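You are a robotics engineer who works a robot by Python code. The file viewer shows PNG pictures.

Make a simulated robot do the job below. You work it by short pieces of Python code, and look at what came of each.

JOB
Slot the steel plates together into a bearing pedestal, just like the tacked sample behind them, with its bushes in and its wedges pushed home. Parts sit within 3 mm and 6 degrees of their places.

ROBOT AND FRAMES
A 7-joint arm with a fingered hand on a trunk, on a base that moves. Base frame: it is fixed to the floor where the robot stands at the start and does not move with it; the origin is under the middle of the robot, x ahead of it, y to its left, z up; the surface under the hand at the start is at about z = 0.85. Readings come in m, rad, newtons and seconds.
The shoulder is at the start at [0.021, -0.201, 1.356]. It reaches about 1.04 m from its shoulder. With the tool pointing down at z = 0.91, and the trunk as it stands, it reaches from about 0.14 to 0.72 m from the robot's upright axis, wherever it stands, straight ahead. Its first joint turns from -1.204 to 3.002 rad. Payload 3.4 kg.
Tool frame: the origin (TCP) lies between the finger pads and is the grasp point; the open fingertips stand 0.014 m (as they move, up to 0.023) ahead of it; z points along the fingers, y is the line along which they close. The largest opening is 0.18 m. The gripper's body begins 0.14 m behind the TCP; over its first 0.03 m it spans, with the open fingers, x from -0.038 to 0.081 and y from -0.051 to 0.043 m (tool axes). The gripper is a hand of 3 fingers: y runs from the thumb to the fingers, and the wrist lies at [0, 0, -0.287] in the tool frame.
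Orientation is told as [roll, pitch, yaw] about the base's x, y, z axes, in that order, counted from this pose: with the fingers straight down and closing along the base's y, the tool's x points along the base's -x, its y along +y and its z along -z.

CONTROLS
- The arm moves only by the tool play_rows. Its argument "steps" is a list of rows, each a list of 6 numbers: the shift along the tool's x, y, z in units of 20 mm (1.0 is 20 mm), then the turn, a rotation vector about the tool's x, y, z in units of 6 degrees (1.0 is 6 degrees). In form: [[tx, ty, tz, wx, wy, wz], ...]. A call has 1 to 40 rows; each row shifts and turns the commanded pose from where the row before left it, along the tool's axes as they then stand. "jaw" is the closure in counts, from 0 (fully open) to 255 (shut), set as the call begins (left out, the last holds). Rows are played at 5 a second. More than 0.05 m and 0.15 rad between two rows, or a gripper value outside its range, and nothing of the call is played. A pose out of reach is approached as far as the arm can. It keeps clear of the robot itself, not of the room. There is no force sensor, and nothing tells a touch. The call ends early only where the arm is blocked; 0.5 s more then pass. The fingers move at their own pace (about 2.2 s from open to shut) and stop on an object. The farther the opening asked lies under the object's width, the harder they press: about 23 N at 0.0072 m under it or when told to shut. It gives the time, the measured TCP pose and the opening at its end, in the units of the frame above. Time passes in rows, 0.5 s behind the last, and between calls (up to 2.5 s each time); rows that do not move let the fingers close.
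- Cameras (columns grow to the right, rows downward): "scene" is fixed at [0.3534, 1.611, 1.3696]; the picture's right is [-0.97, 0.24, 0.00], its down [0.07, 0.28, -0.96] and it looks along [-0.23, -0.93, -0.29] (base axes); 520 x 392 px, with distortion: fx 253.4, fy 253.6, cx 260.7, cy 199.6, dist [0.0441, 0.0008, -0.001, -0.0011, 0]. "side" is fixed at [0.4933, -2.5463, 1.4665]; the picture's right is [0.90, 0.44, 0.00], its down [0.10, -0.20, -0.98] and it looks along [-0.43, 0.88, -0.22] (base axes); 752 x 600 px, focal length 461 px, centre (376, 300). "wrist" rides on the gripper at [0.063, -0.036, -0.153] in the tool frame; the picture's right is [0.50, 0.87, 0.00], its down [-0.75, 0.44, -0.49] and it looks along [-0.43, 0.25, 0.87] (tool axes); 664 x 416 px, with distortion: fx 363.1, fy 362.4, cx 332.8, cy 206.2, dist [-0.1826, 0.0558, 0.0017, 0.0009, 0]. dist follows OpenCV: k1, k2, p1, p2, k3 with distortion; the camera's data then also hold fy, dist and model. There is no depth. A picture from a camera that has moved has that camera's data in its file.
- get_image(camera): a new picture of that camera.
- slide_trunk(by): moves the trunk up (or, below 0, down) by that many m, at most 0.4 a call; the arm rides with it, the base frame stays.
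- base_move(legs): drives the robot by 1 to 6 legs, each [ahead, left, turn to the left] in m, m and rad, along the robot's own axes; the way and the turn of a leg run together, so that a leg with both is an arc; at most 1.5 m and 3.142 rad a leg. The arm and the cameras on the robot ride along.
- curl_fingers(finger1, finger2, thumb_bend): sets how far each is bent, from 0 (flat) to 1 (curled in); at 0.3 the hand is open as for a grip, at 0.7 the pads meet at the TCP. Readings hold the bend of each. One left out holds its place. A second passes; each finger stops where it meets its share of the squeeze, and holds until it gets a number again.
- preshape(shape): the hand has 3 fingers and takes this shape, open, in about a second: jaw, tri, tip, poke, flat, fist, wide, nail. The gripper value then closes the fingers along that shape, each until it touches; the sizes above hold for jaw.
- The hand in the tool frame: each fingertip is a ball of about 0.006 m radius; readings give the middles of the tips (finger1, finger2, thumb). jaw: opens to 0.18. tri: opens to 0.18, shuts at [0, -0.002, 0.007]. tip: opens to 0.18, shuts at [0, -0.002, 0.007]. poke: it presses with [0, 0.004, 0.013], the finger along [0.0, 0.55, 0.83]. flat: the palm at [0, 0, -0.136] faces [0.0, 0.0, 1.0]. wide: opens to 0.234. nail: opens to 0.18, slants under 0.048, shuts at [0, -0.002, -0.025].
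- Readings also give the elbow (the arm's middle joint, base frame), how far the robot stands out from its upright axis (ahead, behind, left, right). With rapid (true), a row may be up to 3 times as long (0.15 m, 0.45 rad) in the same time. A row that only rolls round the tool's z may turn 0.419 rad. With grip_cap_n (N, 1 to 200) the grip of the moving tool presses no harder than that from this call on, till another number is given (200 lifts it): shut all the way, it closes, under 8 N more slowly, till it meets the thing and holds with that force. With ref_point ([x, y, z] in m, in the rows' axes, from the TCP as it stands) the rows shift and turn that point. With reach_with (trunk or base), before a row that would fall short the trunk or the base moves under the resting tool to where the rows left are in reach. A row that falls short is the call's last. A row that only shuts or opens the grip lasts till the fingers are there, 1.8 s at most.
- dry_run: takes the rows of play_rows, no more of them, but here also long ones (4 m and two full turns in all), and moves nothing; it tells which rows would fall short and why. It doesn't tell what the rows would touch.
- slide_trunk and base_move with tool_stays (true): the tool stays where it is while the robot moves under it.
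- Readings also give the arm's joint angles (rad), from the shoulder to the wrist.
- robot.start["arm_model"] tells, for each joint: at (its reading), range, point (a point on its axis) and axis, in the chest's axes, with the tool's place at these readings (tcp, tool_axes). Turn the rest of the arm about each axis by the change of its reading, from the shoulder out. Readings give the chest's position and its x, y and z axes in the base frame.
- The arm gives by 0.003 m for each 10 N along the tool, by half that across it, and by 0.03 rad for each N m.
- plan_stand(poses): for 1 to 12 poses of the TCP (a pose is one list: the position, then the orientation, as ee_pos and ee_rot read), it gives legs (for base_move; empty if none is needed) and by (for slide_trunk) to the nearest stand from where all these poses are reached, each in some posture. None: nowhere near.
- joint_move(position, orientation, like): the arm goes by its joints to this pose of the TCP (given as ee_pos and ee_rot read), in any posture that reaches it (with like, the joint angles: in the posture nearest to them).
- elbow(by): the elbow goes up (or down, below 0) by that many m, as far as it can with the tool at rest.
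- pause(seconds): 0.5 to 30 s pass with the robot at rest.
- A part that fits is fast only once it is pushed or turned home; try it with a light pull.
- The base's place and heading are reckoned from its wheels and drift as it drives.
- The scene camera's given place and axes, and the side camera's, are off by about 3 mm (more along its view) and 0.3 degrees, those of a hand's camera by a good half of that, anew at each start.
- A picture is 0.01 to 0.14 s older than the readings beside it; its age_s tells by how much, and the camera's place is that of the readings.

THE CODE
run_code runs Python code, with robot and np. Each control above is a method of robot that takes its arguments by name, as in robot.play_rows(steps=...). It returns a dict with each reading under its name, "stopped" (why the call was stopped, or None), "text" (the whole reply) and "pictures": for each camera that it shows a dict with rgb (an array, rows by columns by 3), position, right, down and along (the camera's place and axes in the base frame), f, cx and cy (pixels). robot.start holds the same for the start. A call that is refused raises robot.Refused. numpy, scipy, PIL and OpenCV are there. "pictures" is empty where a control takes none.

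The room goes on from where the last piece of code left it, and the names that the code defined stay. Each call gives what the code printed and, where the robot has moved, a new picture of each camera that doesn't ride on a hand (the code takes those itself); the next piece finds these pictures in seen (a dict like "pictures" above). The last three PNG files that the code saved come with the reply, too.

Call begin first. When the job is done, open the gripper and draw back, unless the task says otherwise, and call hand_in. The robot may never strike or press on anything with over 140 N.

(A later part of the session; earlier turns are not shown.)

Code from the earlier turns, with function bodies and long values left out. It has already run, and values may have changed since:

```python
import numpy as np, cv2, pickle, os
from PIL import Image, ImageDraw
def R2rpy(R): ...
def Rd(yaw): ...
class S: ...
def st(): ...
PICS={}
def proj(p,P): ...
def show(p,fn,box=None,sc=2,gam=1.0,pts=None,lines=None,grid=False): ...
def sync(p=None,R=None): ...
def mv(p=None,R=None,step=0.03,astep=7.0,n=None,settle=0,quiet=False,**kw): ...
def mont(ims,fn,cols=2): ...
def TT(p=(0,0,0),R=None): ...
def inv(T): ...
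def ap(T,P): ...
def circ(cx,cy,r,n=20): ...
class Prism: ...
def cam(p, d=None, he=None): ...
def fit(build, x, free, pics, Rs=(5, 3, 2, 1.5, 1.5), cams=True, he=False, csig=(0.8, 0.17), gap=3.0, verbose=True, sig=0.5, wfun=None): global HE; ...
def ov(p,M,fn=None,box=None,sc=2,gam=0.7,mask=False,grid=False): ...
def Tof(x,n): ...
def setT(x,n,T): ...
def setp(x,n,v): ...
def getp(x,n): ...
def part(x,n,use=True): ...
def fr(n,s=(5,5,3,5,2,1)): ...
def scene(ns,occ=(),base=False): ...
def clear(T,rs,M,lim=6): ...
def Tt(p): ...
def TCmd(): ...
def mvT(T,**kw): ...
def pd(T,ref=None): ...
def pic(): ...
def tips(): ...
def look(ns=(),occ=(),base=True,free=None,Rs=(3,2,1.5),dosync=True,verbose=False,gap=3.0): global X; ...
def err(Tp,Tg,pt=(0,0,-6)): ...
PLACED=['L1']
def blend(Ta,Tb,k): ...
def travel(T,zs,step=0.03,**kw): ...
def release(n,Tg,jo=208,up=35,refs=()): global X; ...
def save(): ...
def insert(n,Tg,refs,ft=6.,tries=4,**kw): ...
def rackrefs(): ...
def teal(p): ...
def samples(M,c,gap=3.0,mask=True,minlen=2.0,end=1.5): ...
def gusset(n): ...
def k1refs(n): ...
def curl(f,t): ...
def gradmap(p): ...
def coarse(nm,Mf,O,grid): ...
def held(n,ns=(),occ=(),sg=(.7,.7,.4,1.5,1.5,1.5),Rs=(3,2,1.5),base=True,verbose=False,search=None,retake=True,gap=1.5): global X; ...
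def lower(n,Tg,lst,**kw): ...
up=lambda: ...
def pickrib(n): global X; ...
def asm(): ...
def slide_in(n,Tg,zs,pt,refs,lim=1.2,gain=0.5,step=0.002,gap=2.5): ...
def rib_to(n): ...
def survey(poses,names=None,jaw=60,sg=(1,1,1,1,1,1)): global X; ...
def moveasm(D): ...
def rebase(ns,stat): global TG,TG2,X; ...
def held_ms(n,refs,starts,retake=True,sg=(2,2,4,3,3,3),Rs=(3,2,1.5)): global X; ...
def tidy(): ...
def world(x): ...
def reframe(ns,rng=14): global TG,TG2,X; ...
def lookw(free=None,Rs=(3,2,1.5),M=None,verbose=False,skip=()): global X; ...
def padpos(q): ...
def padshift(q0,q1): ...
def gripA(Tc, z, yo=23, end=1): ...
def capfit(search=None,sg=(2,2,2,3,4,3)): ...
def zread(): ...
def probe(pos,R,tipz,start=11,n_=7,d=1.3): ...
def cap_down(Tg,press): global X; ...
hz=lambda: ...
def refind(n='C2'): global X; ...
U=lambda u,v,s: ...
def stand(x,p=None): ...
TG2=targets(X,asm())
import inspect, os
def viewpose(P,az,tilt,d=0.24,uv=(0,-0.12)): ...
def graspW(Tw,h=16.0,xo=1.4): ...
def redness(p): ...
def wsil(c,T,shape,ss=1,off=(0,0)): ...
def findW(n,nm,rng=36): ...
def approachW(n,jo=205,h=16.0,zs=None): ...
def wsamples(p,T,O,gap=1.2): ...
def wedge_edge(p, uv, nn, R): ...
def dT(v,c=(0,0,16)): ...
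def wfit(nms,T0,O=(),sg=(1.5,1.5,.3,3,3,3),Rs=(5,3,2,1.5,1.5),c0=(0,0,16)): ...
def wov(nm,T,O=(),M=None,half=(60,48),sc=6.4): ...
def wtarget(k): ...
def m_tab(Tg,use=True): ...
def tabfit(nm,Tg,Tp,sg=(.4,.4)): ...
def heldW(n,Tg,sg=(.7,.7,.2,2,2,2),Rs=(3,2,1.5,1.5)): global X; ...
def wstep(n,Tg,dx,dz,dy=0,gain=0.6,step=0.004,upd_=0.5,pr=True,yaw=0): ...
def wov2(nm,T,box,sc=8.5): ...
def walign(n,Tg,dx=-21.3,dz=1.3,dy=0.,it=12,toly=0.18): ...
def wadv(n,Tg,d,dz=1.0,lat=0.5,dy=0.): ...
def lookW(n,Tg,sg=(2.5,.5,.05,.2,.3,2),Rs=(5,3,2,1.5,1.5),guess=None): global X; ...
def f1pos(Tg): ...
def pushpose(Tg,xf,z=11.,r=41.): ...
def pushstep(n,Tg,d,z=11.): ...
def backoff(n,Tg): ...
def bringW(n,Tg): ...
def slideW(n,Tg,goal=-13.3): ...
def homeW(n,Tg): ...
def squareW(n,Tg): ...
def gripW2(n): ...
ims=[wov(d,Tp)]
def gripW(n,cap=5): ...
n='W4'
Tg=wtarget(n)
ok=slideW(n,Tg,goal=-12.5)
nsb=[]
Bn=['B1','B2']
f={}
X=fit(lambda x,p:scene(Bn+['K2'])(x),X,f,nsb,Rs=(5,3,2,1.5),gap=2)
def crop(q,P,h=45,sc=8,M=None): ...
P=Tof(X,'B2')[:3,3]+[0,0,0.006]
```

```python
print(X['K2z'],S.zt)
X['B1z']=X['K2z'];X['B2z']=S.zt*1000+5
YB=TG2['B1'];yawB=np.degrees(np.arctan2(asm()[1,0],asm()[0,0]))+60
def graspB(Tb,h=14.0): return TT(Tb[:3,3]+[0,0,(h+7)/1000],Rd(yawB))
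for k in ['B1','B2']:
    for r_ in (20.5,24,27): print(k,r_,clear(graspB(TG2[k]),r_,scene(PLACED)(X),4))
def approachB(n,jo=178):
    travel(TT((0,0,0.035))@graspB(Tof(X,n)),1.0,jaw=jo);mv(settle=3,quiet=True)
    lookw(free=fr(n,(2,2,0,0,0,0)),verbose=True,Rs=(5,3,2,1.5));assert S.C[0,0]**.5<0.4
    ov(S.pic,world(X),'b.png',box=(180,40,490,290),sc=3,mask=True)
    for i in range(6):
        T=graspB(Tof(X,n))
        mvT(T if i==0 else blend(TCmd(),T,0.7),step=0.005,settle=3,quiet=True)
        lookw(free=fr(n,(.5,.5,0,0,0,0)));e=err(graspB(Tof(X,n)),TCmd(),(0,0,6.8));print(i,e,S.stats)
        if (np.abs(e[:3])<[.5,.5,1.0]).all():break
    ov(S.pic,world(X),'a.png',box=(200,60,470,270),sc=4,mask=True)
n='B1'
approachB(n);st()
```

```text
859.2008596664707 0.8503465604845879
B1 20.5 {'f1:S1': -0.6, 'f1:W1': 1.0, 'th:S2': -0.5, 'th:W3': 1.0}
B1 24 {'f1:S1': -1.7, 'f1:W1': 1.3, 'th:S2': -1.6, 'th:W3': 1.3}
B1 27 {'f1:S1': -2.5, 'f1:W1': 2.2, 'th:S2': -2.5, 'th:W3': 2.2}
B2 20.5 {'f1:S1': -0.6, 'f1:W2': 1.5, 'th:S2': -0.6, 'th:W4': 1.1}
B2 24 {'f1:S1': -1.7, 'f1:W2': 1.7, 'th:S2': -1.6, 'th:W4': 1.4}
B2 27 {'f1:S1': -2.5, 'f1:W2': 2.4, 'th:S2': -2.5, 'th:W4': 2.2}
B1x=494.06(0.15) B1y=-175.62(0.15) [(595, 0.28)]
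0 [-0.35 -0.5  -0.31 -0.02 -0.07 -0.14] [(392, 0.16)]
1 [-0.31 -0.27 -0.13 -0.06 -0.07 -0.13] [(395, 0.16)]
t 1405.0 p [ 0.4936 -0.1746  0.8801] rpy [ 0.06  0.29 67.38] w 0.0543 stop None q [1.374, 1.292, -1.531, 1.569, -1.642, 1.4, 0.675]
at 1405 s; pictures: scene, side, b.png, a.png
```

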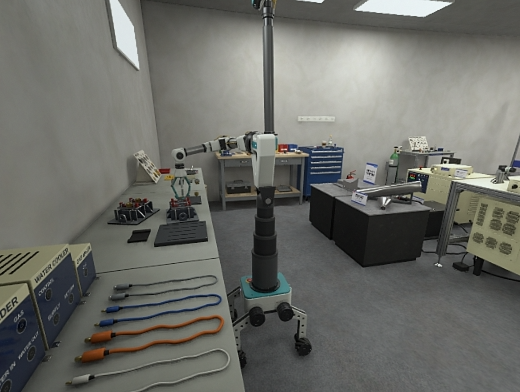

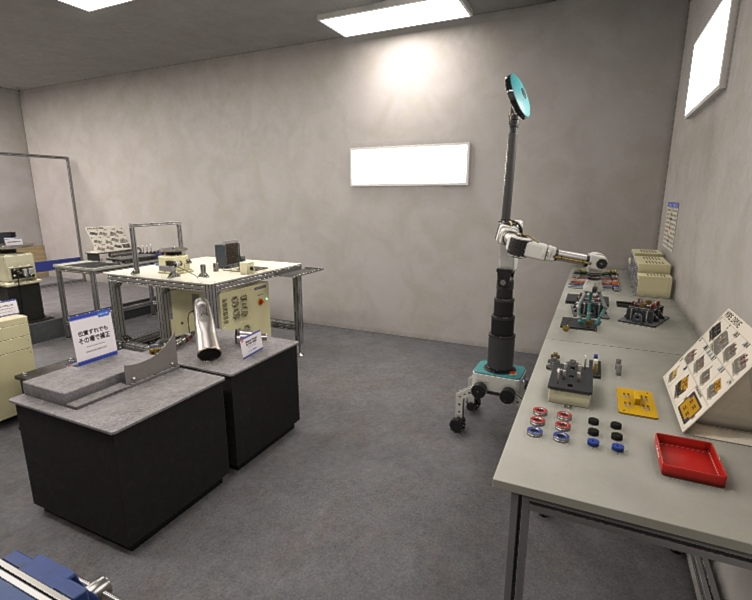

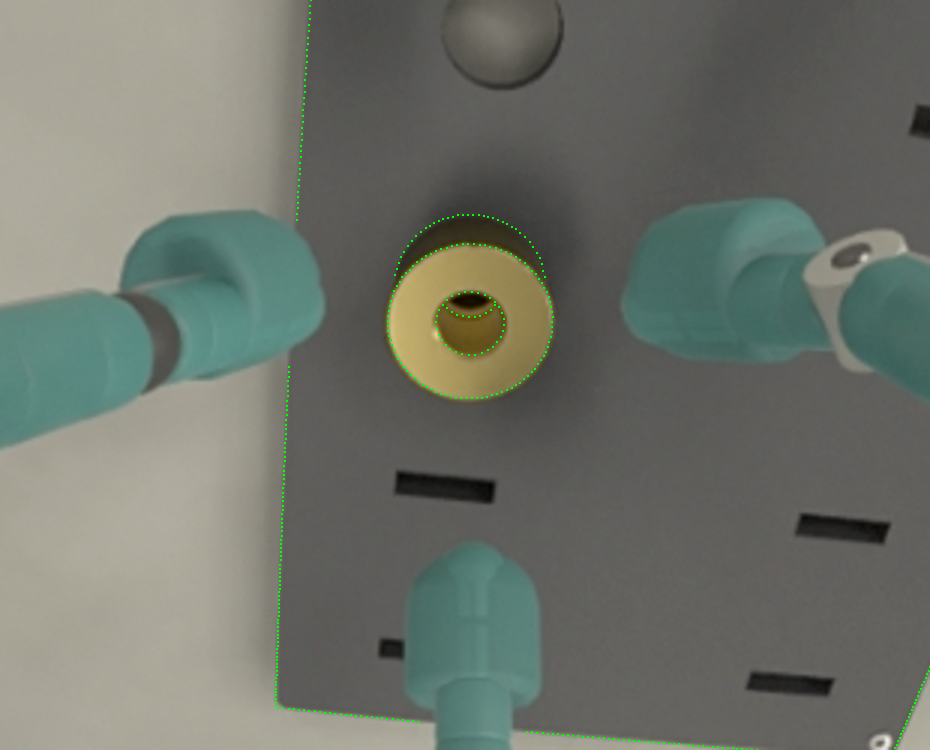

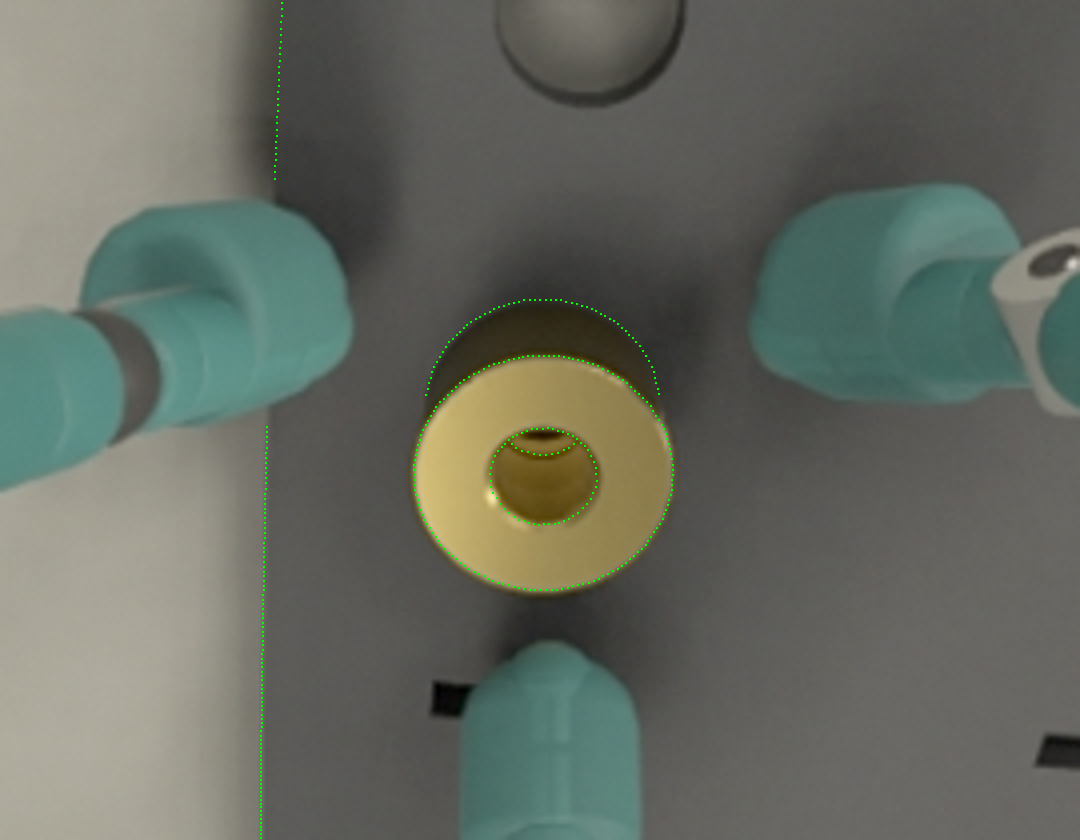

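```python
def bsamples(p,T):
    c=cam(p);a=np.linspace(0,2*np.pi,120,endpoint=False);o=ap(inv(T),np.array(c['position']))
    U=np.c_[np.cos(a),np.sin(a),0*a];Tn=np.c_[-np.sin(a),np.cos(a),0*a]
    out=[]
    for z_,r_ in((20,15),(0,15)):
        Q=U*r_/1000+[0,0,z_/1000];uv=proj(c,ap(T,Q));t=proj(c,ap(T,Q+Tn*1e-4))-uv;t/=np.linalg.norm(t,axis=1)[:,None];nn=np.c_[-t[:,1],t[:,0]]
        ctr=proj(c,ap(T,np.array([0,0,z_/1000])));nn*=np.sign(((uv-ctr)*nn).sum(1))[:,None]
        at=lambda m,q:m[np.clip(q[:,1].round().astype(int),0,415),np.clip(q[:,0].round().astype(int),0,663)];tl=teal(p)
        front=(((o-Q)*U).sum(1)/np.linalg.norm(o-Q,axis=1))
        k=~at(tl,uv-2*nn)&~at(tl,uv+2*nn)&~at(tl,uv+4*nn)
        if z_==0:k&=front>0.08
        out.append((Q[k],uv[k],nn[k]))
    return [np.concatenate([q[i] for q in out]) for i in range(3)]
def bfit(nms,T0,sg=(1,1,.1,1,1),Rs=(4,3,2,1.5),c0=(0,0,15)):
    ps=[PICS[q] for q in ([nms] if isinstance(nms,str) else nms)];v=np.zeros(7);sg=np.r_[sg,1e-3,0.3]
    TV=lambda v:T0@dT(v[:6],c0)
    for R in Rs:
        D=[]
        for p in ps:
            Q,uv,nn=bsamples(p,TV(v));o,g=wedge_edge(p,uv,nn,R);k=g>0
            D.append((cam(p),Q[k],(uv+nn*o[:,None])[k],nn[k],np.minimum(g[k]/8,1)))
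        res=lambda v:np.concatenate([((proj(c,ap(TV(v),Q))-q)*nn).sum(1)+v[6]*(Q[:,2]>0.01) for c,Q,q,nn,w in D]);w=np.concatenate([d[4] for d in D])
        for it in range(4):
            r=res(v);J=np.array([(res(v+0.01*e)-r)/0.01 for e in np.eye(7)]).T
            W=w/(1+(r/max(.35,.3*R))**2)/0.25/2;Hh=J.T@(J*W[:,None])+np.diag(1/sg**2)
            v=v-np.linalg.solve(Hh,J.T@(W*r)+v/sg**2)
    S.wv=v[[0,1,2,3,4,6]].round(2);S.ws=(len(r),round(float(np.median(np.abs(r))),2));S.wsig=np.sqrt(np.diag(np.linalg.inv(Hh))).round(2)
    return TV(v)
def bov(nm,T,M=None,h=(62,58),sc=6):
    p=PICS[nm];c=cam(p);u=proj(c,ap(T,np.array([0,0,0.012]))).astype(int);box=(u[0]-h[0],u[1]-h[1],u[0]+h[0],u[1]+h[1])
    im=ov(p,M,None,box,sc,mask=True) if M else show(c,None,box,sc,0.7);d=ImageDraw.Draw(im)
    for a,b in bsamples(p,T)[1]:
        x_=(a+.5-box[0])*sc-.5;y_=(b+.5-box[1])*sc-.5;d.rectangle([x_-1,y_-1,x_+1,y_+1],fill=(255,0,0))
    return im
def gripB(n,cap=9):
    mv(S.cp+[0,0,0.001],settle=1,quiet=True);a=lookw(skip=[n])
    T0=bfit(a,TT(Tof(X,n)[:3,3],asm()[:3,:3]),sg=(1,1,.01,.01,.01));print('before',S.wv,S.ws);ims=[bov(a,T0)]
    bfit(a,T0,sg=(1,1,.1,2,2));print(' tilt bias',S.wv,S.wsig)
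    mv(jaw=255,grip_cap_n=cap,settle=10,quiet=True);mv(settle=2,quiet=True);print(tips());c=lookw(skip=[n])
    Tp=bfit(c,T0,sg=(1.5,1.5,.1,2,2));print('gripped',S.wv,S.ws);ims.append(bov(c,Tp))
    S.H=inv(Tt(c))@Tp
    for dz in (0.008,0.015):
        mv(S.cp+[0,0,dz],step=0.002 if dz<0.01 else 0.004,settle=3,quiet=True);d=lookw(skip=[n])
        Tp=bfit(d,Tt(d)@S.H,sg=(1.5,1.5,.2,2,2));print('lifted',S.wv,S.ws,tips(),pd(Tp,T0));S.H=inv(Tt(d))@Tp;ims.append(bov(d,Tp))
    mont(ims,'a.png')
gripB(n)
```

```text
before [ 0.01  0.29 -0.    0.   -0.   -0.18] (161, 0.22)
 tilt bias [ 0.03  0.   -0.01  1.05 -0.54 -0.29] [0.04 0.06 0.1  0.31 0.38 0.   0.08]
[[17.0, 10.4, 6.9], [-15.2, 9.5, 7.3], [0.0, -18.6, 6.7]]
gripped [-0.92 -0.73 -0.01  0.73 -0.73 -0.21] (99, 0.09)
lifted [ 0.3   0.28 -0.01 -1.32  0.15 -0.21] (97, 0.09) [[16.2, 9.7, 6.2], [-15.2, 9.5, 7.3], [0.0, -18.6, 6.7]] [-0.21 -1.4   7.96 -0.59 -0.62 -0.01]
lifted [ 0.01  0.06 -0.04  0.26  0.1  -0.29] (101, 0.1) [[16.2, 9.7, 6.2], [-15.2, 9.5, 7.3], [0.0, -18.6, 6.7]] [-0.37 -1.48 22.74 -0.26 -0.41  0.1 ]
at 1413 s; pictures: scene, side, a.png
```

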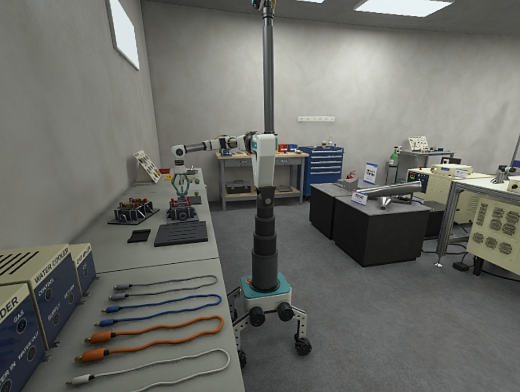

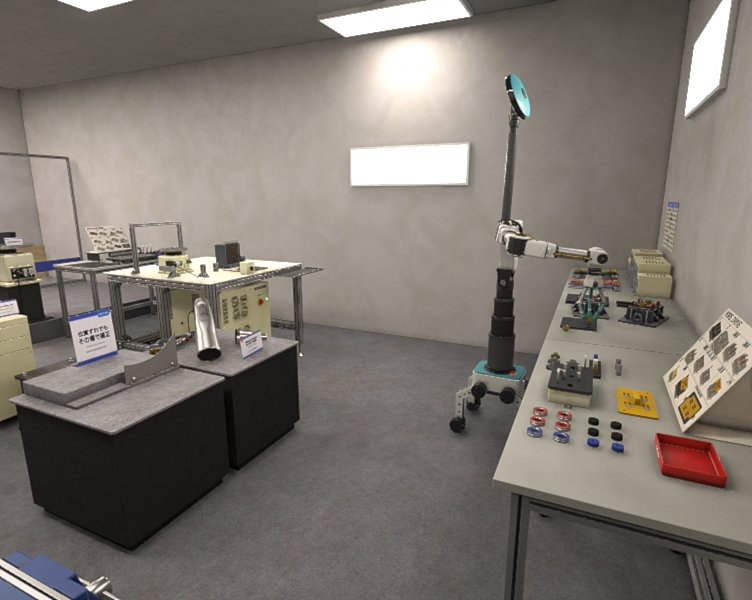

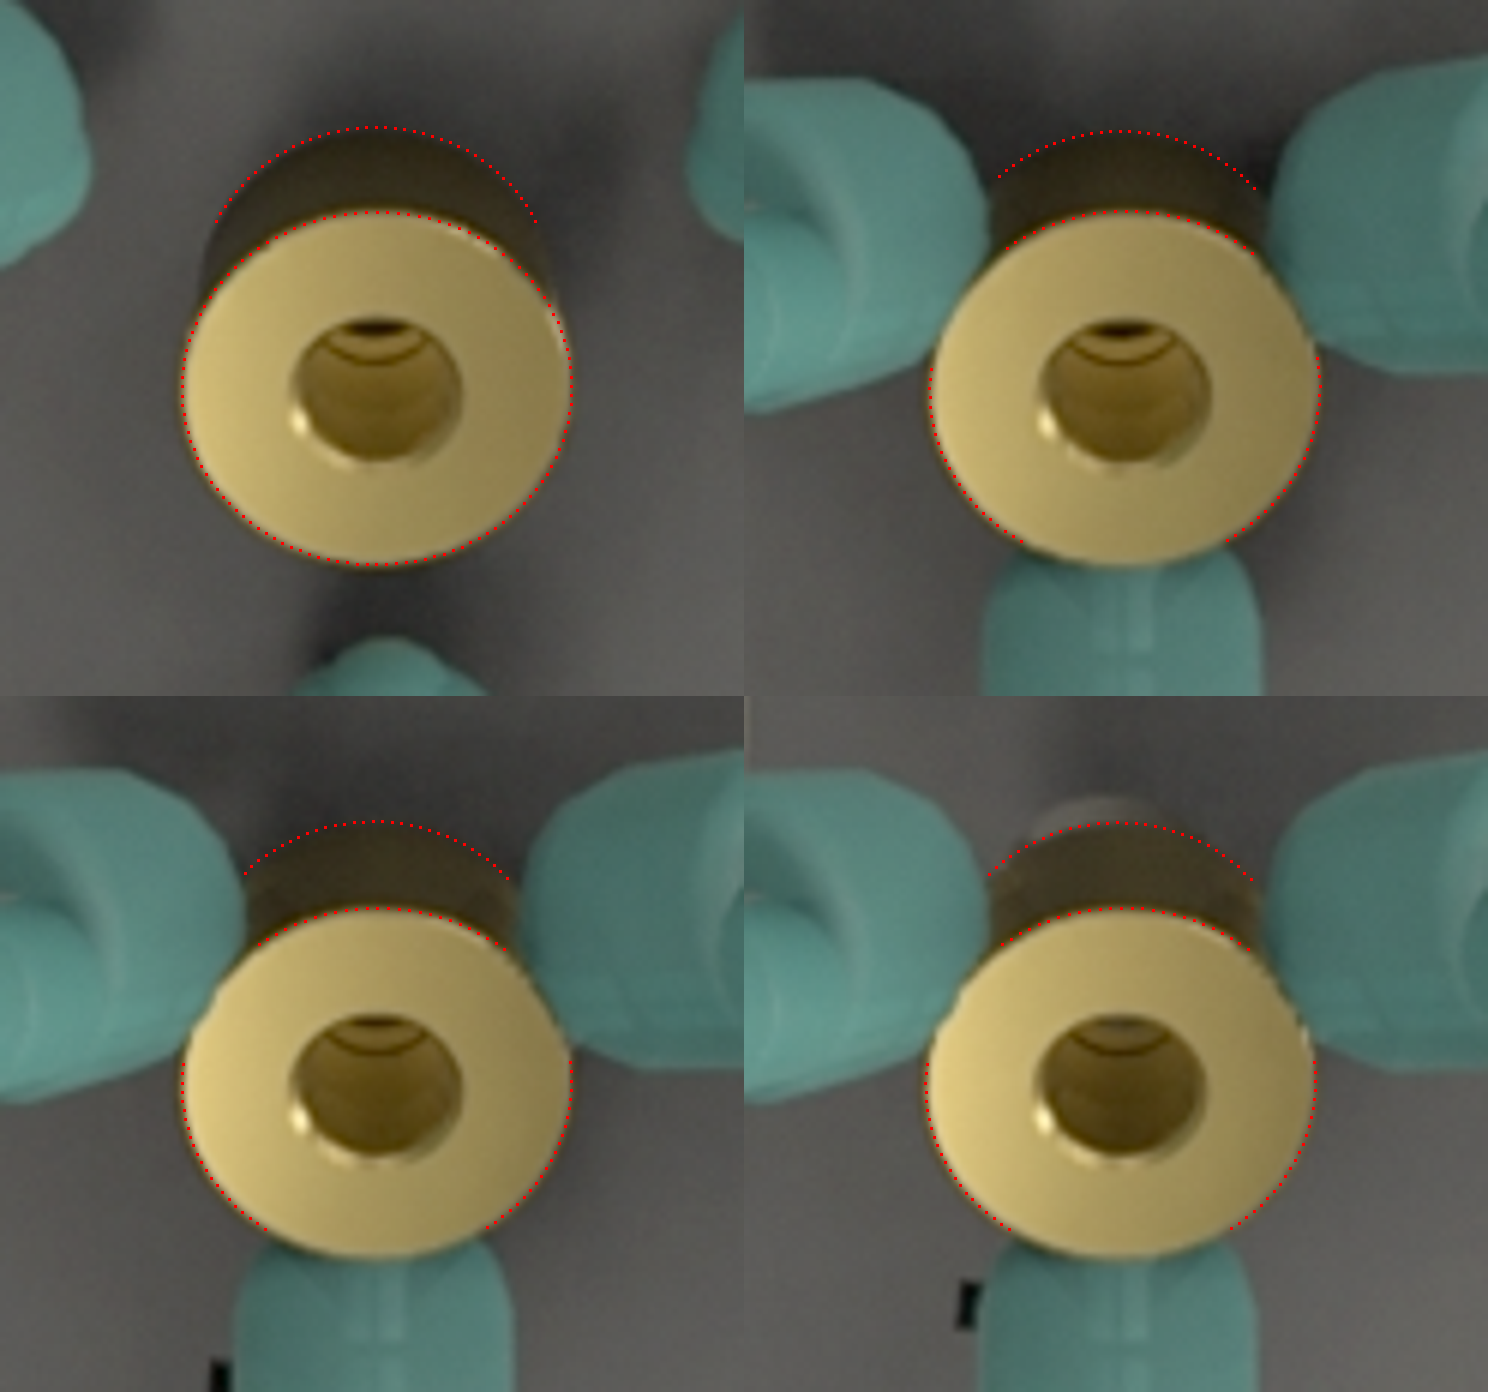

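```python
def holefit(cn,nms):
    x=dict(X);setp(x,'D',[0,0,0]);T0=Tof(X,cn)@TT((0,0,0.006));O=scene((),[m for m in PLACED if m[0] in 'WS'],False)(X);out=[]
    for q in nms:
        x2=fit(lambda x,p:[Prism([circ(0,0,x['chr'],40)],-0.01,0,T0@Tof(x,'D'),'h',True,faces=(1,),vert=False)]+O,x,dict(fr('D',(1,1,0,0,0,0)),chr=0.3),[q],Rs=(2,1.5),cams=False,gap=1.5,verbose=False)
        if S.stats[0][0]>50: out.append([x2['Dx'],x2['Dy'],x2['chr'],S.stats[0][0],S.stats[0][1]])
    out=np.array(out);print(cn,len(out),'median',np.median(out,0).round(2),'sd',out.std(0).round(2))
    return T0@TT(np.r_[np.median(out,0)[:2],0]/1000)
k=int(S.pic[1:]);cand=[q for q in ('p%03d'%j for j in range(425,k)) if 'res' in PICS[q]]
HT={}
for cn,bn in(('C1','B1'),('C2','B2')):
    P=Tof(X,cn)[:3,3];nms=[q for q in cand if np.linalg.norm(PICS[q]['tp'][:2]-P[:2])<0.04 and PICS[q]['tp'][2]<0.96]
    HT[bn]=TT(holefit(cn,nms)[:3,3],asm()[:3,:3]);print(pd(HT[bn],TG2[bn]))
STEM=(0,0,-5)
def heldB(n,sg=(.7,.7,.05,1,1)):
    global X
    nm=pic();setT(X,n,Tt(nm)@S.H)
    X=fit(scene(PLACED,(n,),True),X,{},[nm],Rs=(4,3,2,1.5),verbose=False,gap=4);S.st0=S.stats
    T=Tt(nm);S.dev=pd(T,TCmd());sync(T[:3,3],T[:3,:3])
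    Tp=bfit(nm,T@S.H,sg=sg);S.dH=S.wv;setT(X,n,Tp);S.Hnew=inv(T)@Tp
    return Tp
def bstep(n,Tg,dz,off=(0,0),gain=0.6,upd_=0.4,pr=True):
    T=Tg@TT(np.array([off[0],off[1],dz])/1000)@inv(S.H);big=np.linalg.norm(T[:3,3]-S.cp)>0.003
    mvT(T if big else blend(TCmd(),T,gain),step=0.004,settle=3,quiet=True)
    Tp=heldB(n);e=err(Tp,Tg,STEM);S.H=blend(S.H,S.Hnew,upd_)
    if pr:print(' stem',e,'dH',S.dH,S.ws,S.st0)
    return e
def balign(n,Tg,dz=6.8,tol=0.25,it=14,off=(0,0)):
    for i in range(it):
        e=bstep(n,Tg,dz,off,pr=False)
        if np.hypot(e[0]-off[0],e[1]-off[1])<tol and abs(e[2]-dz)<0.9: print(' aligned',i,e,S.dH,S.st0);return True
    print(' not aligned',e);return False
Tg=HT[n]
travel(Tg@TT((0,0,0.035))@inv(S.H),1.01)
ims=[]
for dz in (35,20,10): e=bstep(n,Tg,dz);ims.append(bov(S.pic,Tof(X,n),M=scene(PLACED,(n,))(X),h=(75,70),sc=5))
ok=balign(n,Tg);ims.append(bov(S.pic,Tof(X,n),M=scene(PLACED,(n,))(X),h=(75,70),sc=5));mont(ims,'a.png')
```

```text
numpy/_core/fromnumeric.py:3860: RuntimeWarning: Mean of empty slice.
  return _methods._mean(a, axis=axis, dtype=dtype,
numpy/_core/_methods.py:144: RuntimeWarning: invalid value encountered in scalar divide
  ret = ret.dtype.type(ret / rcount)
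numpy/_core/_methods.py:222: RuntimeWarning: Degrees of freedom <= 0 for slice
  ret = _var(a, axis=axis, dtype=dtype, out=out, ddof=ddof,
numpy/_core/_methods.py:180: RuntimeWarning: invalid value encountered in divide
  arrmean = um.true_divide(arrmean, div, out=arrmean,
numpy/_core/_methods.py:214: RuntimeWarning: invalid value encountered in scalar divide
  ret = ret.dtype.type(ret / rcount)
C1 0 median nan sd nan
Traceback (most recent call last):
  File "code129", line 12, in <module>
    HT[bn]=TT(holefit(cn,nms)[:3,3],asm()[:3,:3]);print(pd(HT[bn],TG2[bn]))
              ~~~~~~~^^^^^^^^
  File "code129", line 7, in holefit
    return T0@TT(np.r_[np.median(out,0)[:2],0]/1000)
                       ~~~~~~~~~~~~~~~~^^^^
IndexError: invalid index to scalar variable.
at 1413 s; pictures: none, as the robot has not moved
```

```python
def holefit(cn,nms):
    x=dict(X);setp(x,'D',[0,0,0]);T0=Tof(X,cn)@TT((0,0,0.006));O=scene((),[m for m in PLACED if m[0] in 'WS'],False)(X);out=[]
    for q in nms:
        x2=fit(lambda x,p:[Prism([circ(0,0,x['chr'],40)],-0.00001,0,T0@Tof(x,'D'),'h',True,faces=(1,),vert=False)]+O,x,dict(fr('D',(1,1,0,0,0,0)),chr=0.3),[q],Rs=(2,1.5),cams=False,gap=1.5,verbose=False)
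        if S.stats[0][0]>28: out.append([x2['Dx'],x2['Dy'],x2['chr'],S.stats[0][0],S.stats[0][1],np.degrees(R2rpy(PICS[q]['tR'])[2])])
    out=np.array(out);print(cn,len(nms),len(out))
    g=[out[out[:,5]>0],out[out[:,5]<0]];ms=[np.median(o,0) for o in g if len(o)];print([m.round(2) for m in ms],out.std(0).round(2))
    return T0@TT(np.r_[np.mean(ms,0)[:2],0]/1000)
HT={}
for cn,bn in(('C1','B1'),('C2','B2')):
    P=Tof(X,cn)[:3,3];nms=[q for q in cand if np.linalg.norm(PICS[q]['tp'][:2]-P[:2])<0.04 and PICS[q]['tp'][2]<0.96]
    HT[bn]=TT(holefit(cn,nms)[:3,3],asm()[:3,:3]);print(pd(HT[bn],TG2[bn]))
```

```text
C1 16 16
[array([ 0.4 ,  0.14, 10.52, 40.  ,  0.18, 37.3 ]), array([   0.51,    0.13,   10.37,   40.  ,    0.2 , -142.61])] [ 0.12  0.07  0.08  0.    0.05 89.26]
[0.3  0.01 0.   0.   0.   0.  ]
C2 19 19
[array([ 0.1 , -0.01, 10.52, 40.  ,  0.16, 37.36]), array([   0.11,   -0.08,   10.36,   40.  ,    0.21, -142.55])] [ 0.06  0.13  0.08  0.22  0.04 86.79]
[ 0.32 -0.18  0.    0.    0.    0.  ]
at 1413 s; pictures: none, as the robot has not moved
```

```python
STEM=(0,0,-5)
def heldB(n,sg=(.7,.7,.05,1,1)):
    global X
    nm=pic();setT(X,n,Tt(nm)@S.H)
    X=fit(scene(PLACED,(n,),True),X,{},[nm],Rs=(4,3,2,1.5),verbose=False,gap=4);S.st0=S.stats
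    T=Tt(nm);S.dev=pd(T,TCmd());sync(T[:3,3],T[:3,:3])
    Tp=bfit(nm,T@S.H,sg=sg);S.dH=S.wv;setT(X,n,Tp);S.Hnew=inv(T)@Tp
    return Tp
def bstep(n,Tg,dz,off=(0,0),gain=0.6,upd_=0.4,pr=True):
    T=Tg@TT(np.array([off[0],off[1],dz])/1000)@inv(S.H);big=np.linalg.norm(T[:3,3]-S.cp)>0.003
    mvT(T if big else blend(TCmd(),T,gain),step=0.004,settle=3,quiet=True)
    Tp=heldB(n);e=err(Tp,Tg,STEM);S.H=blend(S.H,S.Hnew,upd_)
    if pr:print(' stem',e,'dH',S.dH,S.ws,S.st0)
    return e
def balign(n,Tg,dz=6.8,tol=0.25,it=14,off=(0,0)):
    for i in range(it):
        e=bstep(n,Tg,dz,off,pr=False)
        if np.hypot(e[0]-off[0],e[1]-off[1])<tol and abs(e[2]-dz)<0.9: print(' aligned',i,e,S.dH,S.st0);return True
    print(' not aligned',e);return False
def bringB(n,Tg):
    travel(Tg@TT((0,0,0.035))@inv(S.H),1.01)
    ims=[];V=lambda:bov(S.pic,Tof(X,n),M=scene(PLACED,(n,))(X),h=(75,70),sc=5)
    for dz in (35,20,10):
        e=bstep(n,Tg,dz);ims.append(V());assert S.ws[0]>50 and S.ws[1]<0.4
    ok=balign(n,Tg);ims.append(V());mont(ims,'a.png');return ok
Tg=HT[n]
ok=bringB(n,Tg)
```

```text
stem [ 1.07  0.09 35.24 -0.49  0.32  0.07] dH [-0.03 -0.01 -0.   -0.5   0.2  -0.21] (102, 0.16) [(949, 0.33)]
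 stem [-0.35 -0.15 20.75 -0.42  0.25  0.03] dH [-0.03 -0.06 -0.   -0.27  0.06 -0.26] (98, 0.15) [(985, 0.33)]
 stem [-0.29 -0.73  8.78 -0.49  0.32  0.04] dH [-0.03 -0.09 -0.   -0.28  0.09 -0.29] (100, 0.11) [(1046, 0.31)]
 aligned 1 [ 0.09  0.03  6.58 -0.21 -0.41  0.07] [-0.01 -0.05 -0.   -0.18 -0.12 -0.28] [(1058, 0.32)]
at 1424 s; pictures: scene, side, a.png
```

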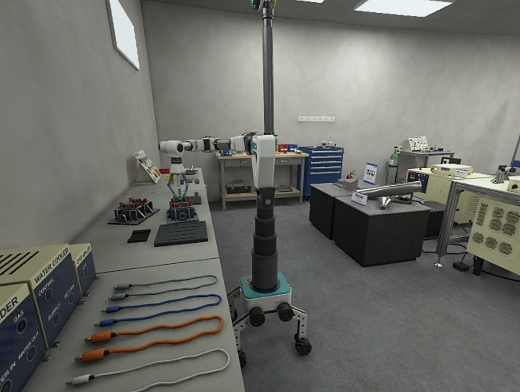

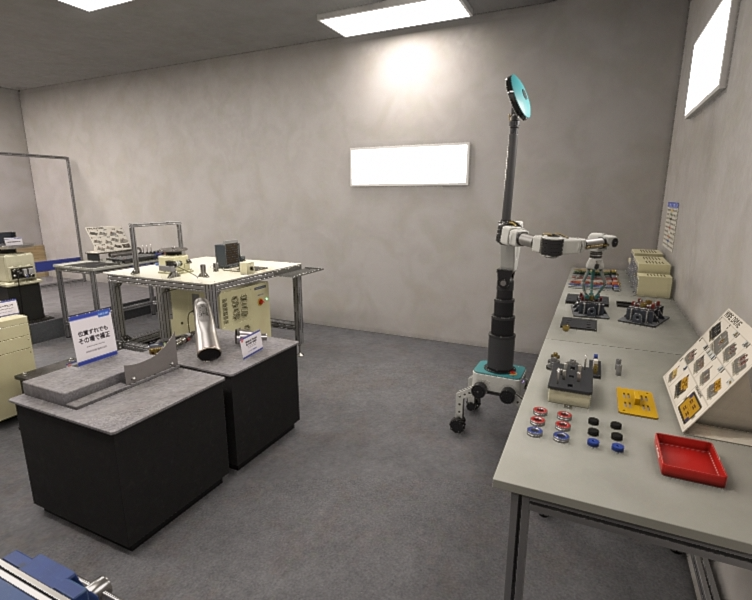

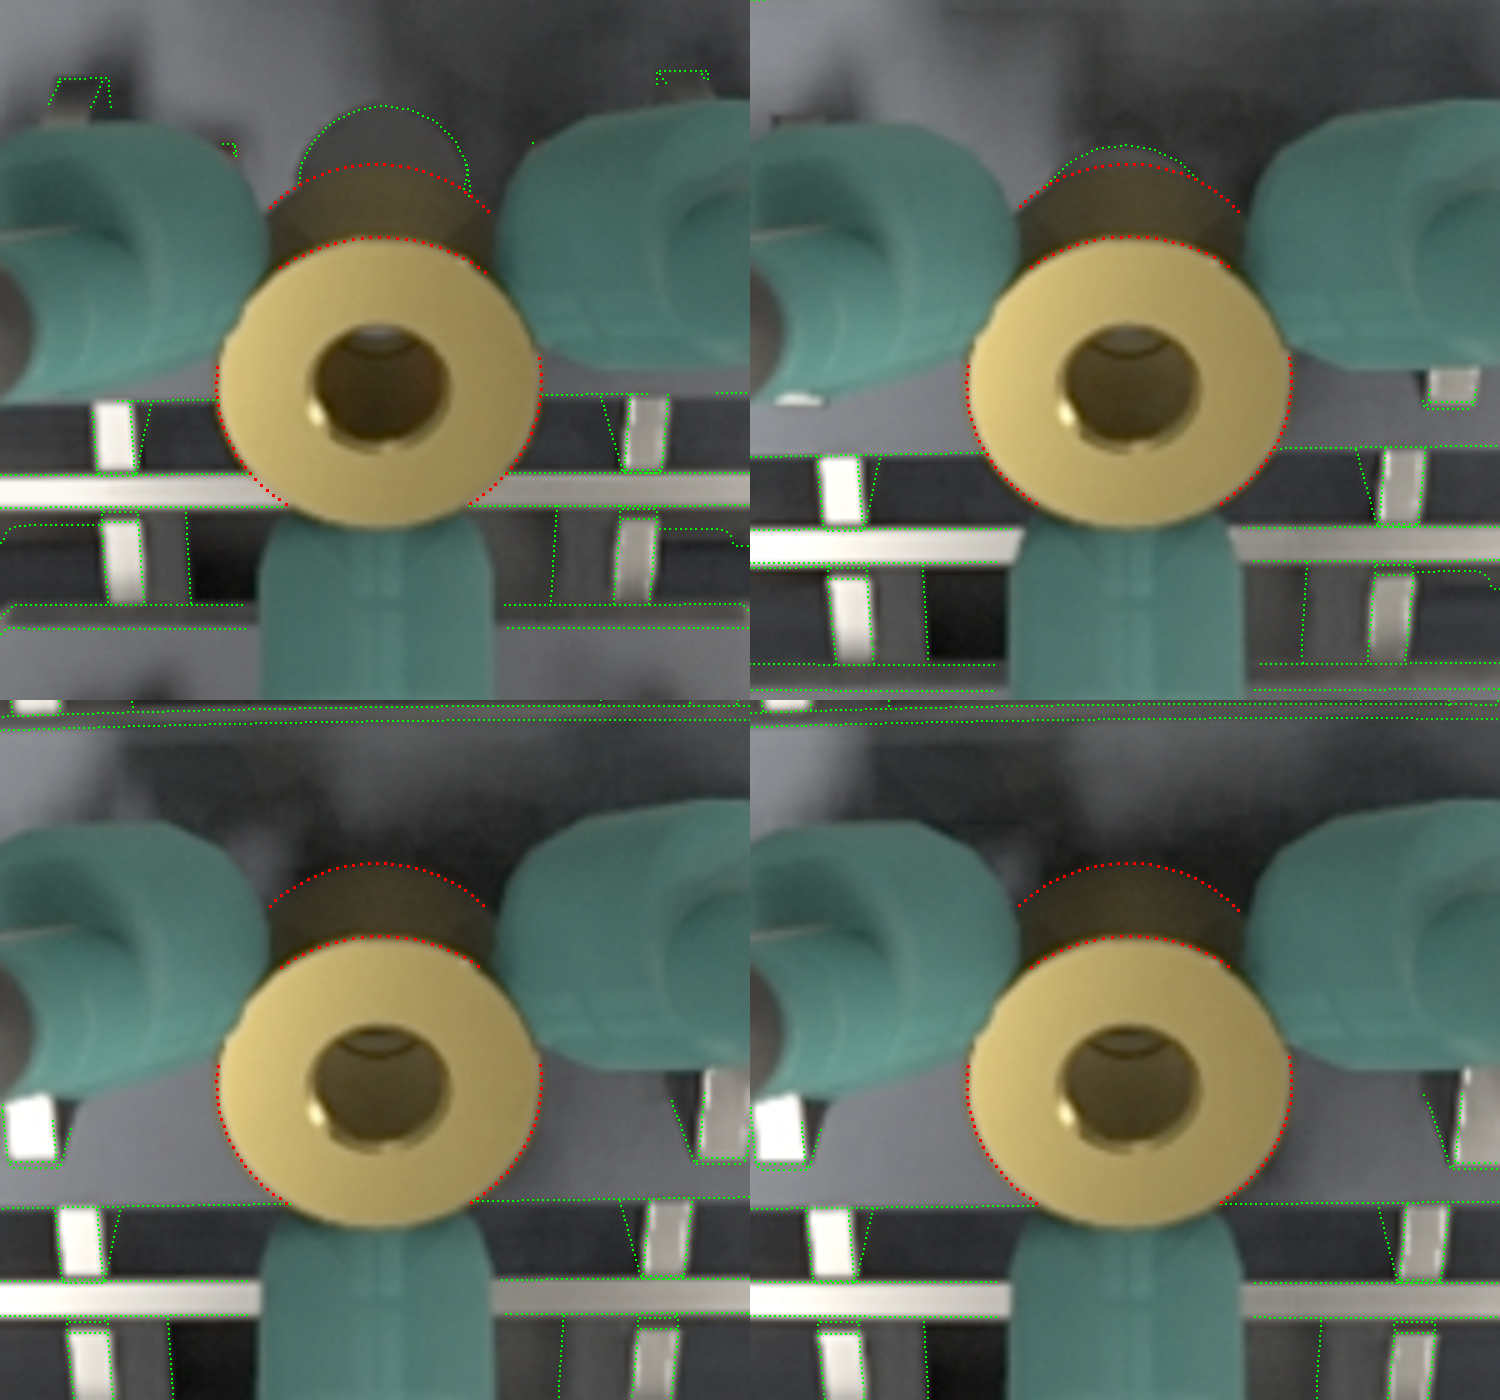

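```python
def bdown(n,Tg,d,lat=0.5):
    e=err(TCmd()@S.H,Tg,STEM)
    mv(S.cp+Tg[:3,:3]@np.array([-e[0]*lat,-e[1]*lat,-d])/1000,step=0.0015,settle=2,quiet=True)
    Tp=heldB(n,sg=(.7,.7,.7,1.5,1.5));e=err(Tp,Tg,STEM);print(' down',d,e,'hand',err(TCmd()@S.H,Tg,STEM)[:3],'dH',S.dH,'dev',S.dev[:3],tips());return e
def seatB(n,Tg):
    ims=[];V=lambda:bov(S.pic,Tof(X,n),M=scene(PLACED,(n,))(X),h=(75,70),sc=5)
    e=bdown(n,Tg,3.0);ims.append(V())
    if e[2]>4.3: e=bdown(n,Tg,1.2);ims.append(V())
    if e[2]>4.3 or np.abs(S.dH[:2]).max()>0.8: mont(ims,'a.png');return False
    e=bdown(n,Tg,min(e[2],2.5),lat=0.3);ims.append(V())
    if np.abs(S.dH[:2]).max()<0.8: e=bdown(n,Tg,max(e[2],0)+0.6,lat=0.3);ims.append(V())
    mont(ims,'a.png');return e[2]<1.0
print(seatB(n,Tg))
```

```text
down 3.0 [ 0.15 -0.36  3.69  0.42 -0.61  0.08] hand [ 0.38 -0.33  4.01] dH [-0.33 -0.22 -0.32  0.54 -0.29 -0.19] dev [ 0.14 -0.48 -0.44] [[16.6, 9.8, 6.2], [-15.2, 9.5, 7.3], [0.2, -18.0, 6.8]]
 down 2.5 [-0.33 -0.12  0.64  0.56 -0.7   0.01] hand [-0.18 -0.05  1.07] dH [-0.29 -0.3  -0.42  0.68 -0.39 -0.21] dev [0.07 0.47 0.45] [[16.6, 9.8, 6.2], [-15.2, 9.5, 7.3], [0.2, -18.0, 6.8]]
 down 1.24 [-0.07 -0.01 -0.69  0.57 -0.41  0.06] hand [ 0.19  0.04 -0.32] dH [-0.3  -0.29 -0.37  0.7  -0.1  -0.19] dev [-0.23 -0.24  0.14] [[16.6, 9.8, 6.2], [-15.2, 9.5, 7.3], [0.2, -18.0, 6.8]]
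True
at 1427 s; pictures: scene, side, a.png
```

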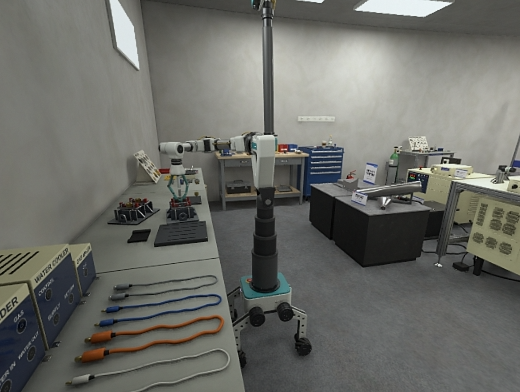

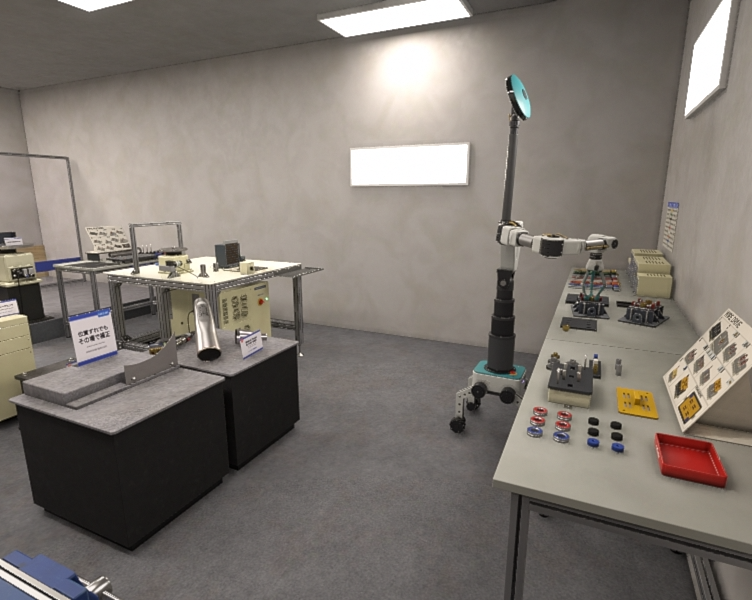

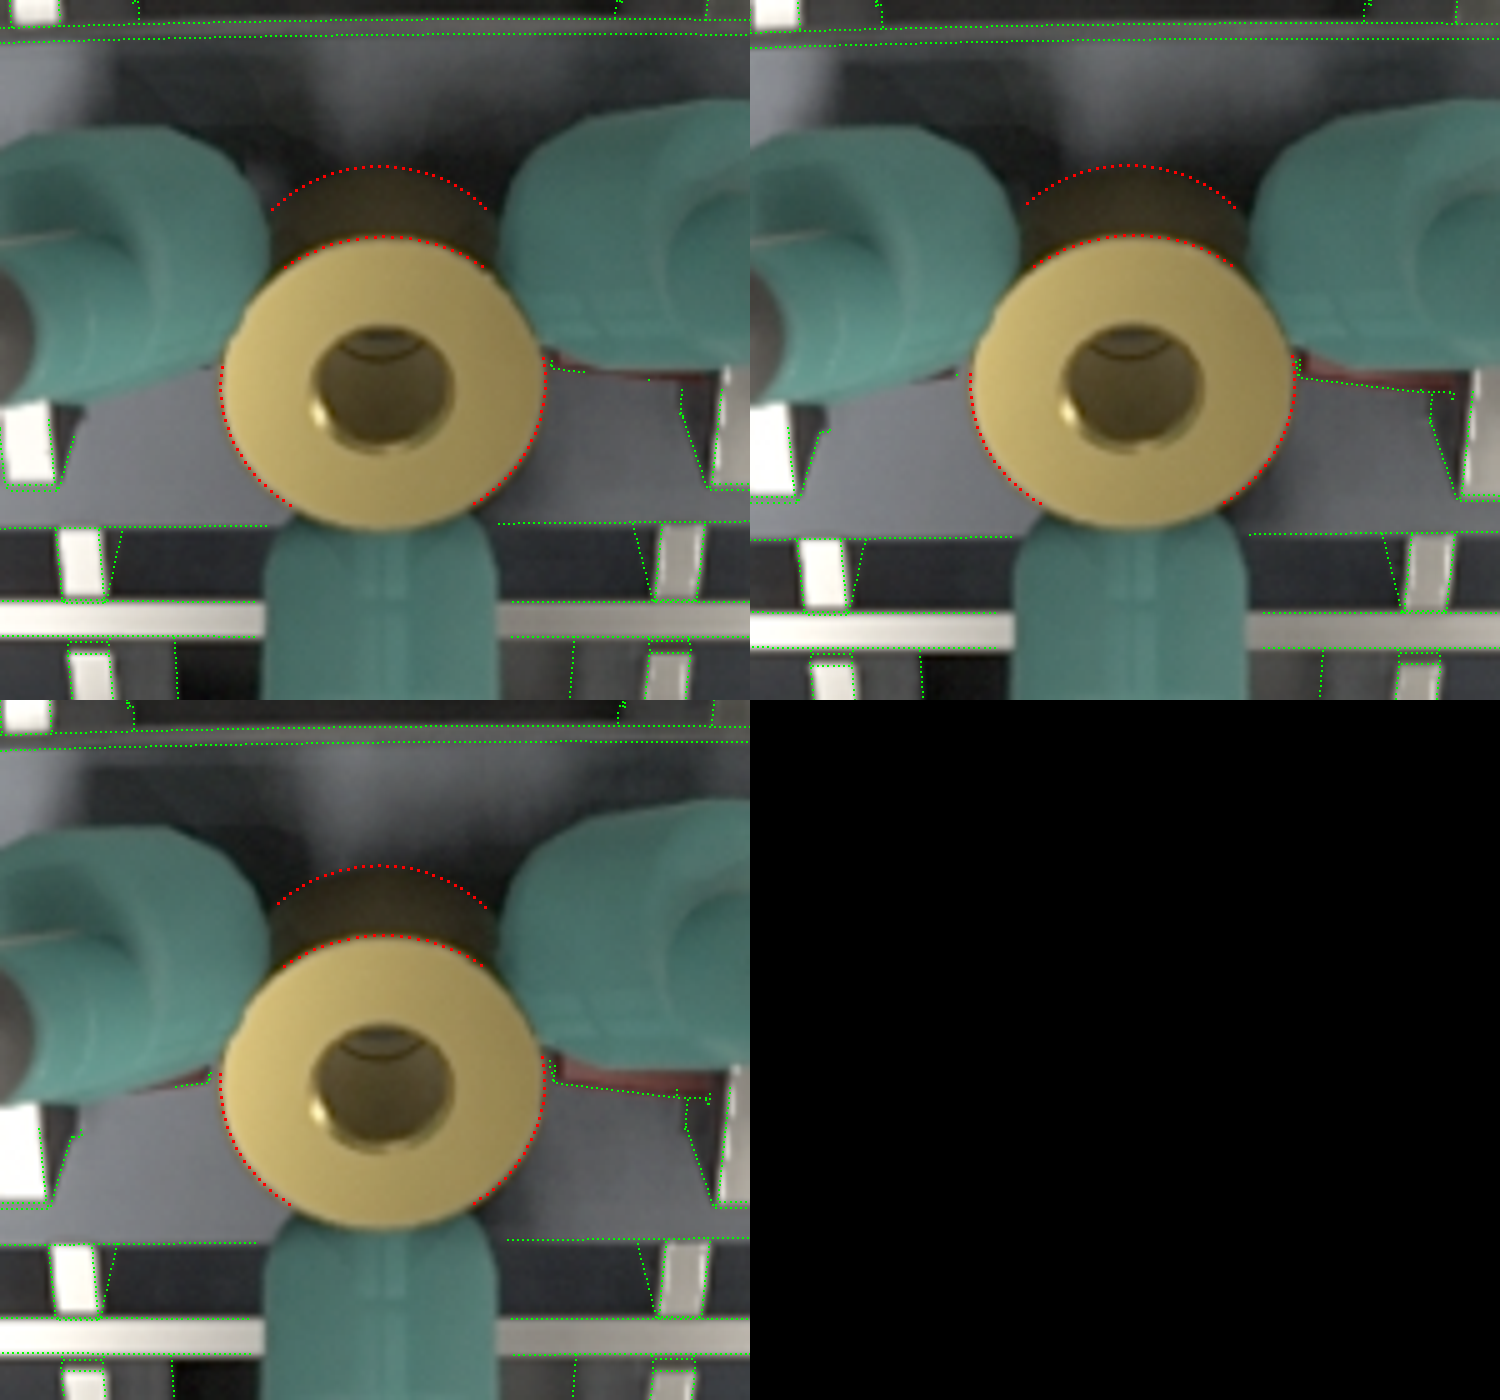

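```python
def releaseB(n,Tg):
    global X
    mv(jaw=208,settle=4,quiet=True);print(tips())
    mv(S.cp+[0,0,0.012],step=0.003,settle=2,quiet=True)
    setT(X,n,Tg);a=look(PLACED,(n,),gap=4)
    mv(S.cp+[0,0,0.03],step=0.008,settle=2,quiet=True);mv(jaw=150,settle=3,quiet=True)
    b=look(PLACED,(n,),gap=4)
    Tp=bfit([a,b],Tg,sg=(1,1,2,2,2));print('bush',err(Tp,Tg,(0,0,0)),S.ws,S.wsig);PLACED.append(n);save()
    ov(b,scene(PLACED)(X),'b.png',box=(160,20,510,290),sc=3.2,mask=True)
e=bdown(n,Tg,0.9,lat=0.3)
releaseB(n,Tg)
```

```text
down 0.9 [-0.12  0.   -0.69  0.62 -0.3   0.05] hand [ 0.2   0.04 -0.3 ] dH [-0.31 -0.29 -0.39  0.75  0.01 -0.2 ] dev [-0.04 -0.04 -0.92] [[16.6, 9.8, 6.2], [-15.2, 9.5, 7.3], [0.2, -18.0, 6.8]]
[[20.0, 10.8, 7.8], [-20.6, 11.7, 7.8], [0.0, -22.5, 7.4]]
bush [-0.18 -0.1  -0.69  0.7  -0.16  0.  ] (313, 0.09) [0.04 0.24 0.62 0.36 0.33 0.   0.13]
at 1433 s; pictures: scene, side, b.png
```

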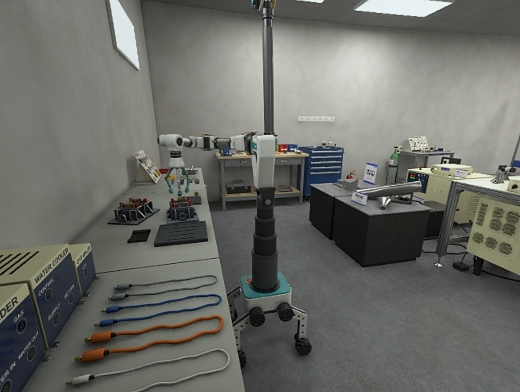

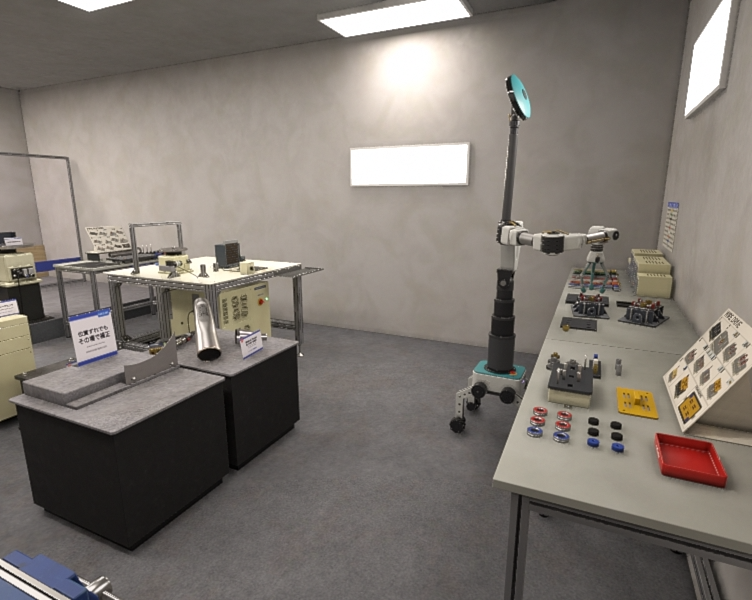

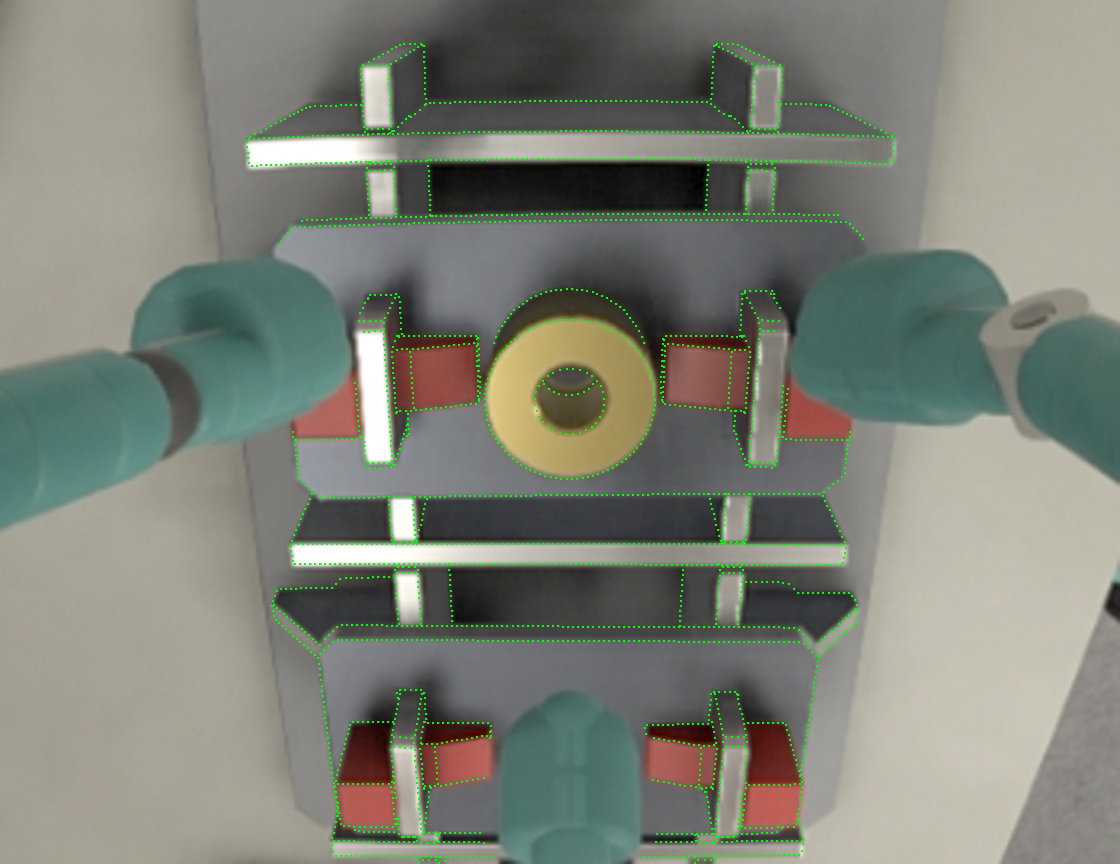

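```python
n='B2'
approachB(n);st()
```

```text
B2x=400.01(0.29) B2y=-301.90(0.19) [(258, 0.16)]
0 [ 1.18 -0.51 -1.15 -0.25 -0.18 -0.19] [(146, 0.14)]
1 [-0.01  0.13 -0.36 -0.09  0.27 -0.07] [(150, 0.16)]
t 1443.2 p [ 0.3999 -0.2998  0.8762] rpy [-0.11 -0.11 67.27] w 0.0534 stop None q [1.251, 1.597, -1.473, 1.58, -1.569, 1.318, 0.377]
at 1443 s; pictures: scene, side, b.png, a.png
```

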